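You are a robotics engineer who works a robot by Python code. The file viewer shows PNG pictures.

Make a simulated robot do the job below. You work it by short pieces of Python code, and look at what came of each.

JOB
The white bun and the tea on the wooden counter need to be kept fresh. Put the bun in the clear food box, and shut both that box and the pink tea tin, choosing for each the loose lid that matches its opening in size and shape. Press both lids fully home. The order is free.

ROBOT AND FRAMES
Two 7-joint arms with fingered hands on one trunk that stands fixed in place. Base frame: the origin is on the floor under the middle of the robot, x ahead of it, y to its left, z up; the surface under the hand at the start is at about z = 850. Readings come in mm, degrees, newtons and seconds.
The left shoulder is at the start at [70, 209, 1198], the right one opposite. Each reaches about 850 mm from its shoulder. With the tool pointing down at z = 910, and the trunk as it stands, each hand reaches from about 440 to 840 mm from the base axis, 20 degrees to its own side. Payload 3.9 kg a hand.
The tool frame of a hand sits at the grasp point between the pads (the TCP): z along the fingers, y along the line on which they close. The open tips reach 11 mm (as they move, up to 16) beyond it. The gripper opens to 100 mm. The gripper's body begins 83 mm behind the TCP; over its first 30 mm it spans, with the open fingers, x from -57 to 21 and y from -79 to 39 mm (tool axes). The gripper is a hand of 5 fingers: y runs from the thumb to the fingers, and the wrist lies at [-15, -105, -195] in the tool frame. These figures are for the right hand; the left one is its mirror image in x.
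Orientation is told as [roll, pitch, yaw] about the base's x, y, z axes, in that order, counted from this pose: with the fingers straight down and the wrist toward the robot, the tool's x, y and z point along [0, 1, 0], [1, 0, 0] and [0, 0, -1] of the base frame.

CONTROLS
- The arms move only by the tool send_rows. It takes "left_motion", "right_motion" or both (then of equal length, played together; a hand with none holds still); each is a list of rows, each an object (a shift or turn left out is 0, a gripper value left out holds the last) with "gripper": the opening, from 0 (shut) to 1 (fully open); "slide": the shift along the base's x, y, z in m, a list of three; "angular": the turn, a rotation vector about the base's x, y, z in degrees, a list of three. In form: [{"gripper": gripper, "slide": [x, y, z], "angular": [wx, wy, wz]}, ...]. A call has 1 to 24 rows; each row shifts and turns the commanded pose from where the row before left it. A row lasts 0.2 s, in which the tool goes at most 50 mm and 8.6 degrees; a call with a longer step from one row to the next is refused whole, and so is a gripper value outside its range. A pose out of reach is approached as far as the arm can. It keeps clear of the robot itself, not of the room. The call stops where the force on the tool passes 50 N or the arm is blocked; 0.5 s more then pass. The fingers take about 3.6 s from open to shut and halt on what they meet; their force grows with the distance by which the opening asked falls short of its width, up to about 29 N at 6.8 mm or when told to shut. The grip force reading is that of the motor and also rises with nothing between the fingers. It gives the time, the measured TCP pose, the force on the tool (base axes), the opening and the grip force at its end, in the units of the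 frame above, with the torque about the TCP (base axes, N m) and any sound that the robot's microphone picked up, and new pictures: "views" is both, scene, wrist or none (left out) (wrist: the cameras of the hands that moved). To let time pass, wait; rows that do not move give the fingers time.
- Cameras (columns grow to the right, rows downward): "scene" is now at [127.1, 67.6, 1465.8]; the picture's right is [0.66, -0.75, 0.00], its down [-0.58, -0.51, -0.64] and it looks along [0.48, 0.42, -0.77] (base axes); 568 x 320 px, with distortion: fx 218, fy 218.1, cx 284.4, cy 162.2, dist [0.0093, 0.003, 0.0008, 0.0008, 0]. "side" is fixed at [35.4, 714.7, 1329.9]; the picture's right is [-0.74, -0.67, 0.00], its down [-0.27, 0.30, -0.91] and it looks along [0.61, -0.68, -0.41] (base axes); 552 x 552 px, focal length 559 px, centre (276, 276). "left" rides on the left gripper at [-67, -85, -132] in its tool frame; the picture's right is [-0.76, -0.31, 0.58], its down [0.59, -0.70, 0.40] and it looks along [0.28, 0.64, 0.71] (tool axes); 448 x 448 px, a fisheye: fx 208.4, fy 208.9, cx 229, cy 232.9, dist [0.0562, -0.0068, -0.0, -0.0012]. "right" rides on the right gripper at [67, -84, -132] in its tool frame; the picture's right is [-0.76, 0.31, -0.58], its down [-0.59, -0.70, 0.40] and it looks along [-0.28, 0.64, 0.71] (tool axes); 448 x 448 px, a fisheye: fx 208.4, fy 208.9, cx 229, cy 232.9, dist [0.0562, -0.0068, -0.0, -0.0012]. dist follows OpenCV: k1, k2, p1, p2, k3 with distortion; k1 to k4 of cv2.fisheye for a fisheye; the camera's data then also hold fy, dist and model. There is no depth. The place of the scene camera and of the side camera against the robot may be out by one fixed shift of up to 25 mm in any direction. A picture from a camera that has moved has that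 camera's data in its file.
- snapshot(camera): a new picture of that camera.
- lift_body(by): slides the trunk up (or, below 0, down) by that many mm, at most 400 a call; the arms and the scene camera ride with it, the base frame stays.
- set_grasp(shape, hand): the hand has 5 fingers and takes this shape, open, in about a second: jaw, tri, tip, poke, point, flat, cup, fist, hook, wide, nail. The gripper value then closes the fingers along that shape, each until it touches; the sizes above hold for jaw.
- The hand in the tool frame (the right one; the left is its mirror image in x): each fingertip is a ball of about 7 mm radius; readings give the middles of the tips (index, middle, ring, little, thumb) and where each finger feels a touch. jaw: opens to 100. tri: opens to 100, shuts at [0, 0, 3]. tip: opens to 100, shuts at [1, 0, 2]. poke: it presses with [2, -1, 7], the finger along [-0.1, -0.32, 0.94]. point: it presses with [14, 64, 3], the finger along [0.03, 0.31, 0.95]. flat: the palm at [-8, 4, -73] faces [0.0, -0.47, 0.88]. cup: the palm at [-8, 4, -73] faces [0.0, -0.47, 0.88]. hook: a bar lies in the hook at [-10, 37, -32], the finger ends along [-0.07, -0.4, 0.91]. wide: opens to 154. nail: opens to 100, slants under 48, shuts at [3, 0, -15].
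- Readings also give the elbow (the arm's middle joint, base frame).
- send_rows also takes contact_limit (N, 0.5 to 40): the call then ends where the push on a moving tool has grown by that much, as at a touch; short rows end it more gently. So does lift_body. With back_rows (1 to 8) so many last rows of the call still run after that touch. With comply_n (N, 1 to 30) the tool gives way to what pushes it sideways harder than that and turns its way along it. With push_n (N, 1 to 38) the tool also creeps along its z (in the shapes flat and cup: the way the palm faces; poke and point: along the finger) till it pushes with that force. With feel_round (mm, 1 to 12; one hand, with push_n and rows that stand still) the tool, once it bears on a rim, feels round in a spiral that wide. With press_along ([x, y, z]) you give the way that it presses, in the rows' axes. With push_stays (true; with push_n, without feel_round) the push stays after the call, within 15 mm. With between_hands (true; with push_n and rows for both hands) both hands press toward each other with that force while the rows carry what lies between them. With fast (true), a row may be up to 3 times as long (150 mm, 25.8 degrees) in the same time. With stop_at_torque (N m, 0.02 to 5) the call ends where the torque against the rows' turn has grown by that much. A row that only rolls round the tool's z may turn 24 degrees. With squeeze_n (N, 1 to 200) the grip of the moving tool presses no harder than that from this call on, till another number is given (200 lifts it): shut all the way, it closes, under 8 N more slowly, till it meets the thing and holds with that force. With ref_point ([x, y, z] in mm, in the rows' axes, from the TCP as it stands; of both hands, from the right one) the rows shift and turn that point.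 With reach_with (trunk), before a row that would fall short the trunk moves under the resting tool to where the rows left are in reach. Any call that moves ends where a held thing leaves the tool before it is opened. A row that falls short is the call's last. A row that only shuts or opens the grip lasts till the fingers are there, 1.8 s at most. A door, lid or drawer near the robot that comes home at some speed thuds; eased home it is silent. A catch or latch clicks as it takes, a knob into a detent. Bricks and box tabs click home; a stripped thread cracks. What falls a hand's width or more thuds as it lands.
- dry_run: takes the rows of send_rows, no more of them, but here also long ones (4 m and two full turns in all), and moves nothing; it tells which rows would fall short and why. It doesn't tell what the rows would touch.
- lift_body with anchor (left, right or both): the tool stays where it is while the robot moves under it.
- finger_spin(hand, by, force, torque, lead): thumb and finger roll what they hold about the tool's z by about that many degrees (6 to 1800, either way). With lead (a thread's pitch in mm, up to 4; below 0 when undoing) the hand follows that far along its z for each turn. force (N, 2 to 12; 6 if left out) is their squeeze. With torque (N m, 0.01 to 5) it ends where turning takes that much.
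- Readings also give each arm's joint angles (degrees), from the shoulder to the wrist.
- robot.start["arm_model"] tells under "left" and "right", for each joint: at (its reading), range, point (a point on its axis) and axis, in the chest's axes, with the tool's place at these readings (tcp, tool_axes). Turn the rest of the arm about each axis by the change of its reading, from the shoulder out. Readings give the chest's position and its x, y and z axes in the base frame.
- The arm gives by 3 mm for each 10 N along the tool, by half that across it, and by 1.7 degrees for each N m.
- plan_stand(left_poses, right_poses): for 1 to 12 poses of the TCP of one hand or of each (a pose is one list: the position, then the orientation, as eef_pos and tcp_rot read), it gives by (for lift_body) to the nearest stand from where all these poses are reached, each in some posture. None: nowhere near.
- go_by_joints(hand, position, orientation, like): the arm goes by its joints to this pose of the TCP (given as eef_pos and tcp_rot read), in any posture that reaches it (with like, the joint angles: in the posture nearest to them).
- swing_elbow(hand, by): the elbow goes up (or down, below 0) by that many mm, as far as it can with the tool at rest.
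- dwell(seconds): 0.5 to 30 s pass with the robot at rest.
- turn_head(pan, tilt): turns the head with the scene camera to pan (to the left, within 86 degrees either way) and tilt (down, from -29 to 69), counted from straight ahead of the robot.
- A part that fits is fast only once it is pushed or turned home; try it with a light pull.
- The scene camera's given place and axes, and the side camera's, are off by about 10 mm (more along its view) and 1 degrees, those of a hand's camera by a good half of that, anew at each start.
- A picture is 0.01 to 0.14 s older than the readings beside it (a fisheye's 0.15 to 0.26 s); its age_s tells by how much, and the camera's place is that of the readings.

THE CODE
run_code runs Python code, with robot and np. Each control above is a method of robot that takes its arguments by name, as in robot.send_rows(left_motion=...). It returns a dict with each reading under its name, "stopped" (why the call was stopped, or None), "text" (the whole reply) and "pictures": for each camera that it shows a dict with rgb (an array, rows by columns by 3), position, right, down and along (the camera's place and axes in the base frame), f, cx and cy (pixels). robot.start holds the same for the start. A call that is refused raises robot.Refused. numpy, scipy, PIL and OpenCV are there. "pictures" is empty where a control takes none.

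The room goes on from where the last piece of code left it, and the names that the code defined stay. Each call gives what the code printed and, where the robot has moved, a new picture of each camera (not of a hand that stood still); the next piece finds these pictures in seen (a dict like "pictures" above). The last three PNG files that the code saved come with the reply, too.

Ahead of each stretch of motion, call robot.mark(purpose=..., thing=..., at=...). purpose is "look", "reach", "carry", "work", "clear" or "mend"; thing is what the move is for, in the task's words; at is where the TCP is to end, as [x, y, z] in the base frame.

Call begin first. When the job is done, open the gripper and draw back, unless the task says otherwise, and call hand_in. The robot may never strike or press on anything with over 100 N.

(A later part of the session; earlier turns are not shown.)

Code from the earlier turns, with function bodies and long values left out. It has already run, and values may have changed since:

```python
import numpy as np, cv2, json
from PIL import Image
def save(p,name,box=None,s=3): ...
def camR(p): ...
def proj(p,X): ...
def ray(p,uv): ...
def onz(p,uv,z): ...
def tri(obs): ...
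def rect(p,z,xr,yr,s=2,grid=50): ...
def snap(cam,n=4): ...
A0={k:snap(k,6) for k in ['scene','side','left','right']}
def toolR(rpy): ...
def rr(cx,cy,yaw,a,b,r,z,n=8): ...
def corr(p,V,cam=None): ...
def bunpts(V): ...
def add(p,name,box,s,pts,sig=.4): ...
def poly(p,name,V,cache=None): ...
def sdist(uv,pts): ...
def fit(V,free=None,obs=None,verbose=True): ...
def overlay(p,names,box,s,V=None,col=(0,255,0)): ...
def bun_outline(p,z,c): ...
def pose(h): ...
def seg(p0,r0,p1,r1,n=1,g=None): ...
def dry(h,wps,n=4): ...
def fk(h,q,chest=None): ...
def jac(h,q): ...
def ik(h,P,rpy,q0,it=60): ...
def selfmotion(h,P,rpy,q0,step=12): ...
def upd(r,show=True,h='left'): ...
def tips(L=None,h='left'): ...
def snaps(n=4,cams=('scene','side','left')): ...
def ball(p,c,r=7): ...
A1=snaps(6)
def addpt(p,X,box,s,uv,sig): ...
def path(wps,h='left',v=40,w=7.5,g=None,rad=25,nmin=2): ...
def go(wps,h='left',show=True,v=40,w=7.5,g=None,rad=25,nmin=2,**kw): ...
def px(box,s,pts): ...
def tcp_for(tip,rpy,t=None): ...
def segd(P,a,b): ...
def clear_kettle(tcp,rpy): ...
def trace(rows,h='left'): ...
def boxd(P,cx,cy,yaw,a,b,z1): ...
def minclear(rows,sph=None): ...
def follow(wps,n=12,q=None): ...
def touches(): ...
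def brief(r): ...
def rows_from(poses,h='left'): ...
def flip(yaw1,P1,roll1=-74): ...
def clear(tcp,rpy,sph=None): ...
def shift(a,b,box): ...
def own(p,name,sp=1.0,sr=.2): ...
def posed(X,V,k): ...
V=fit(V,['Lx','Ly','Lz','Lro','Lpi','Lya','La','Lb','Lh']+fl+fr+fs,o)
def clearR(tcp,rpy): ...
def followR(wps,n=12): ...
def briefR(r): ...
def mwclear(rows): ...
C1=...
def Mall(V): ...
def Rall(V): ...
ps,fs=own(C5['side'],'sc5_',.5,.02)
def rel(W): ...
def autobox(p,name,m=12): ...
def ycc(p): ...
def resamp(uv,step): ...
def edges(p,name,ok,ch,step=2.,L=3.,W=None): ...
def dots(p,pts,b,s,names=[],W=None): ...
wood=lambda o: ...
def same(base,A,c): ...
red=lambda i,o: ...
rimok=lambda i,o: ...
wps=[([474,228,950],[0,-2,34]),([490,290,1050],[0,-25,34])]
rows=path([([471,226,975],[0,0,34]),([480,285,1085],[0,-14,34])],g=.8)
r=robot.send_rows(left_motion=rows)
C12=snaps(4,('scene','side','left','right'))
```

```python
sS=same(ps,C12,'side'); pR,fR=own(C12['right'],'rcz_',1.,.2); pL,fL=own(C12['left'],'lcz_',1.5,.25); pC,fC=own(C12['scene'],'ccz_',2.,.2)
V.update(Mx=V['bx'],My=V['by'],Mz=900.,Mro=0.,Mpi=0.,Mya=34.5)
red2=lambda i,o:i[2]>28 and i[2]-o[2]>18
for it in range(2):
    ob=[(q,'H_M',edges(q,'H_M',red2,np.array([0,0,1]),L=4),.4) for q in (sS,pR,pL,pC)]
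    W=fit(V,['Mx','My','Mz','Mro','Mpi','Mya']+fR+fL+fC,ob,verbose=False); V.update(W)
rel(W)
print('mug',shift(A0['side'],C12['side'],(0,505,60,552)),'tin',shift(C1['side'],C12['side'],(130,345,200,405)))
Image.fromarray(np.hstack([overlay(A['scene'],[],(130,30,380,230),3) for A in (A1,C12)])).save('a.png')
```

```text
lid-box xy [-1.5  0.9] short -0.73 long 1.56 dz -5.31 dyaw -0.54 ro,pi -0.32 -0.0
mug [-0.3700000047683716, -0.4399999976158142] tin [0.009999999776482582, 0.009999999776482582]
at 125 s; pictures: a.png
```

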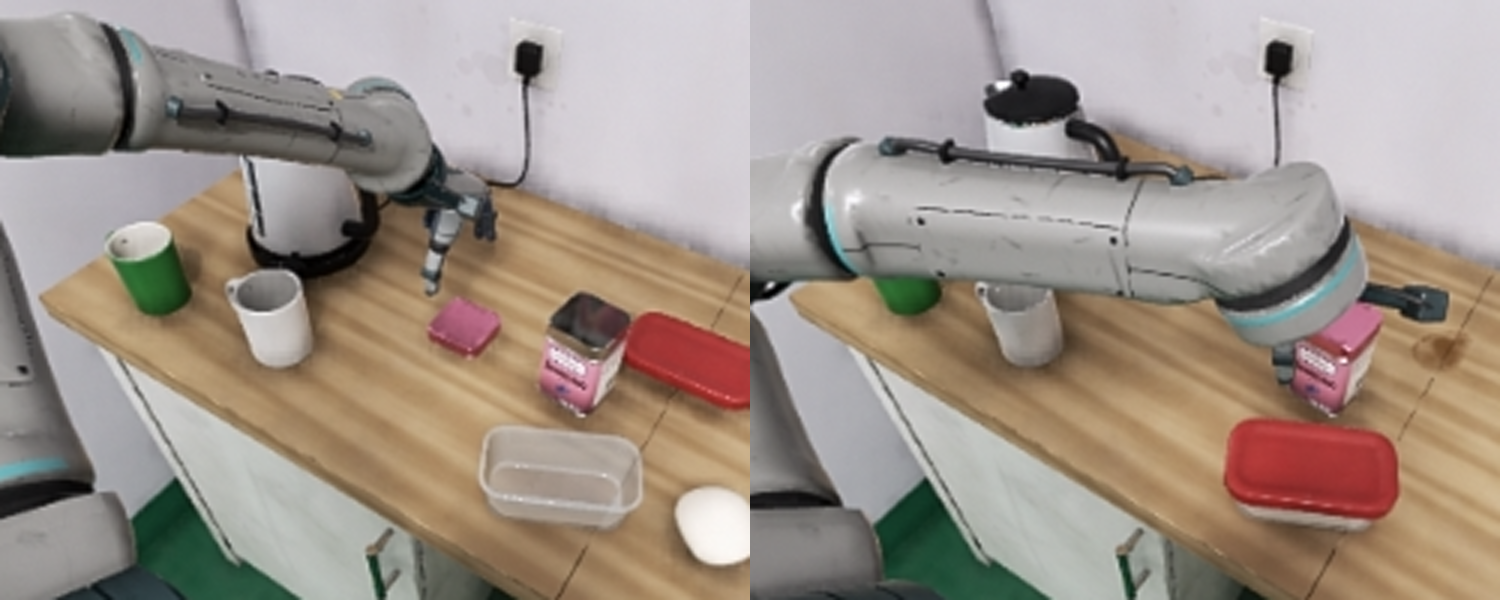

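Request:
hand_in()

```text
Handed in.
```

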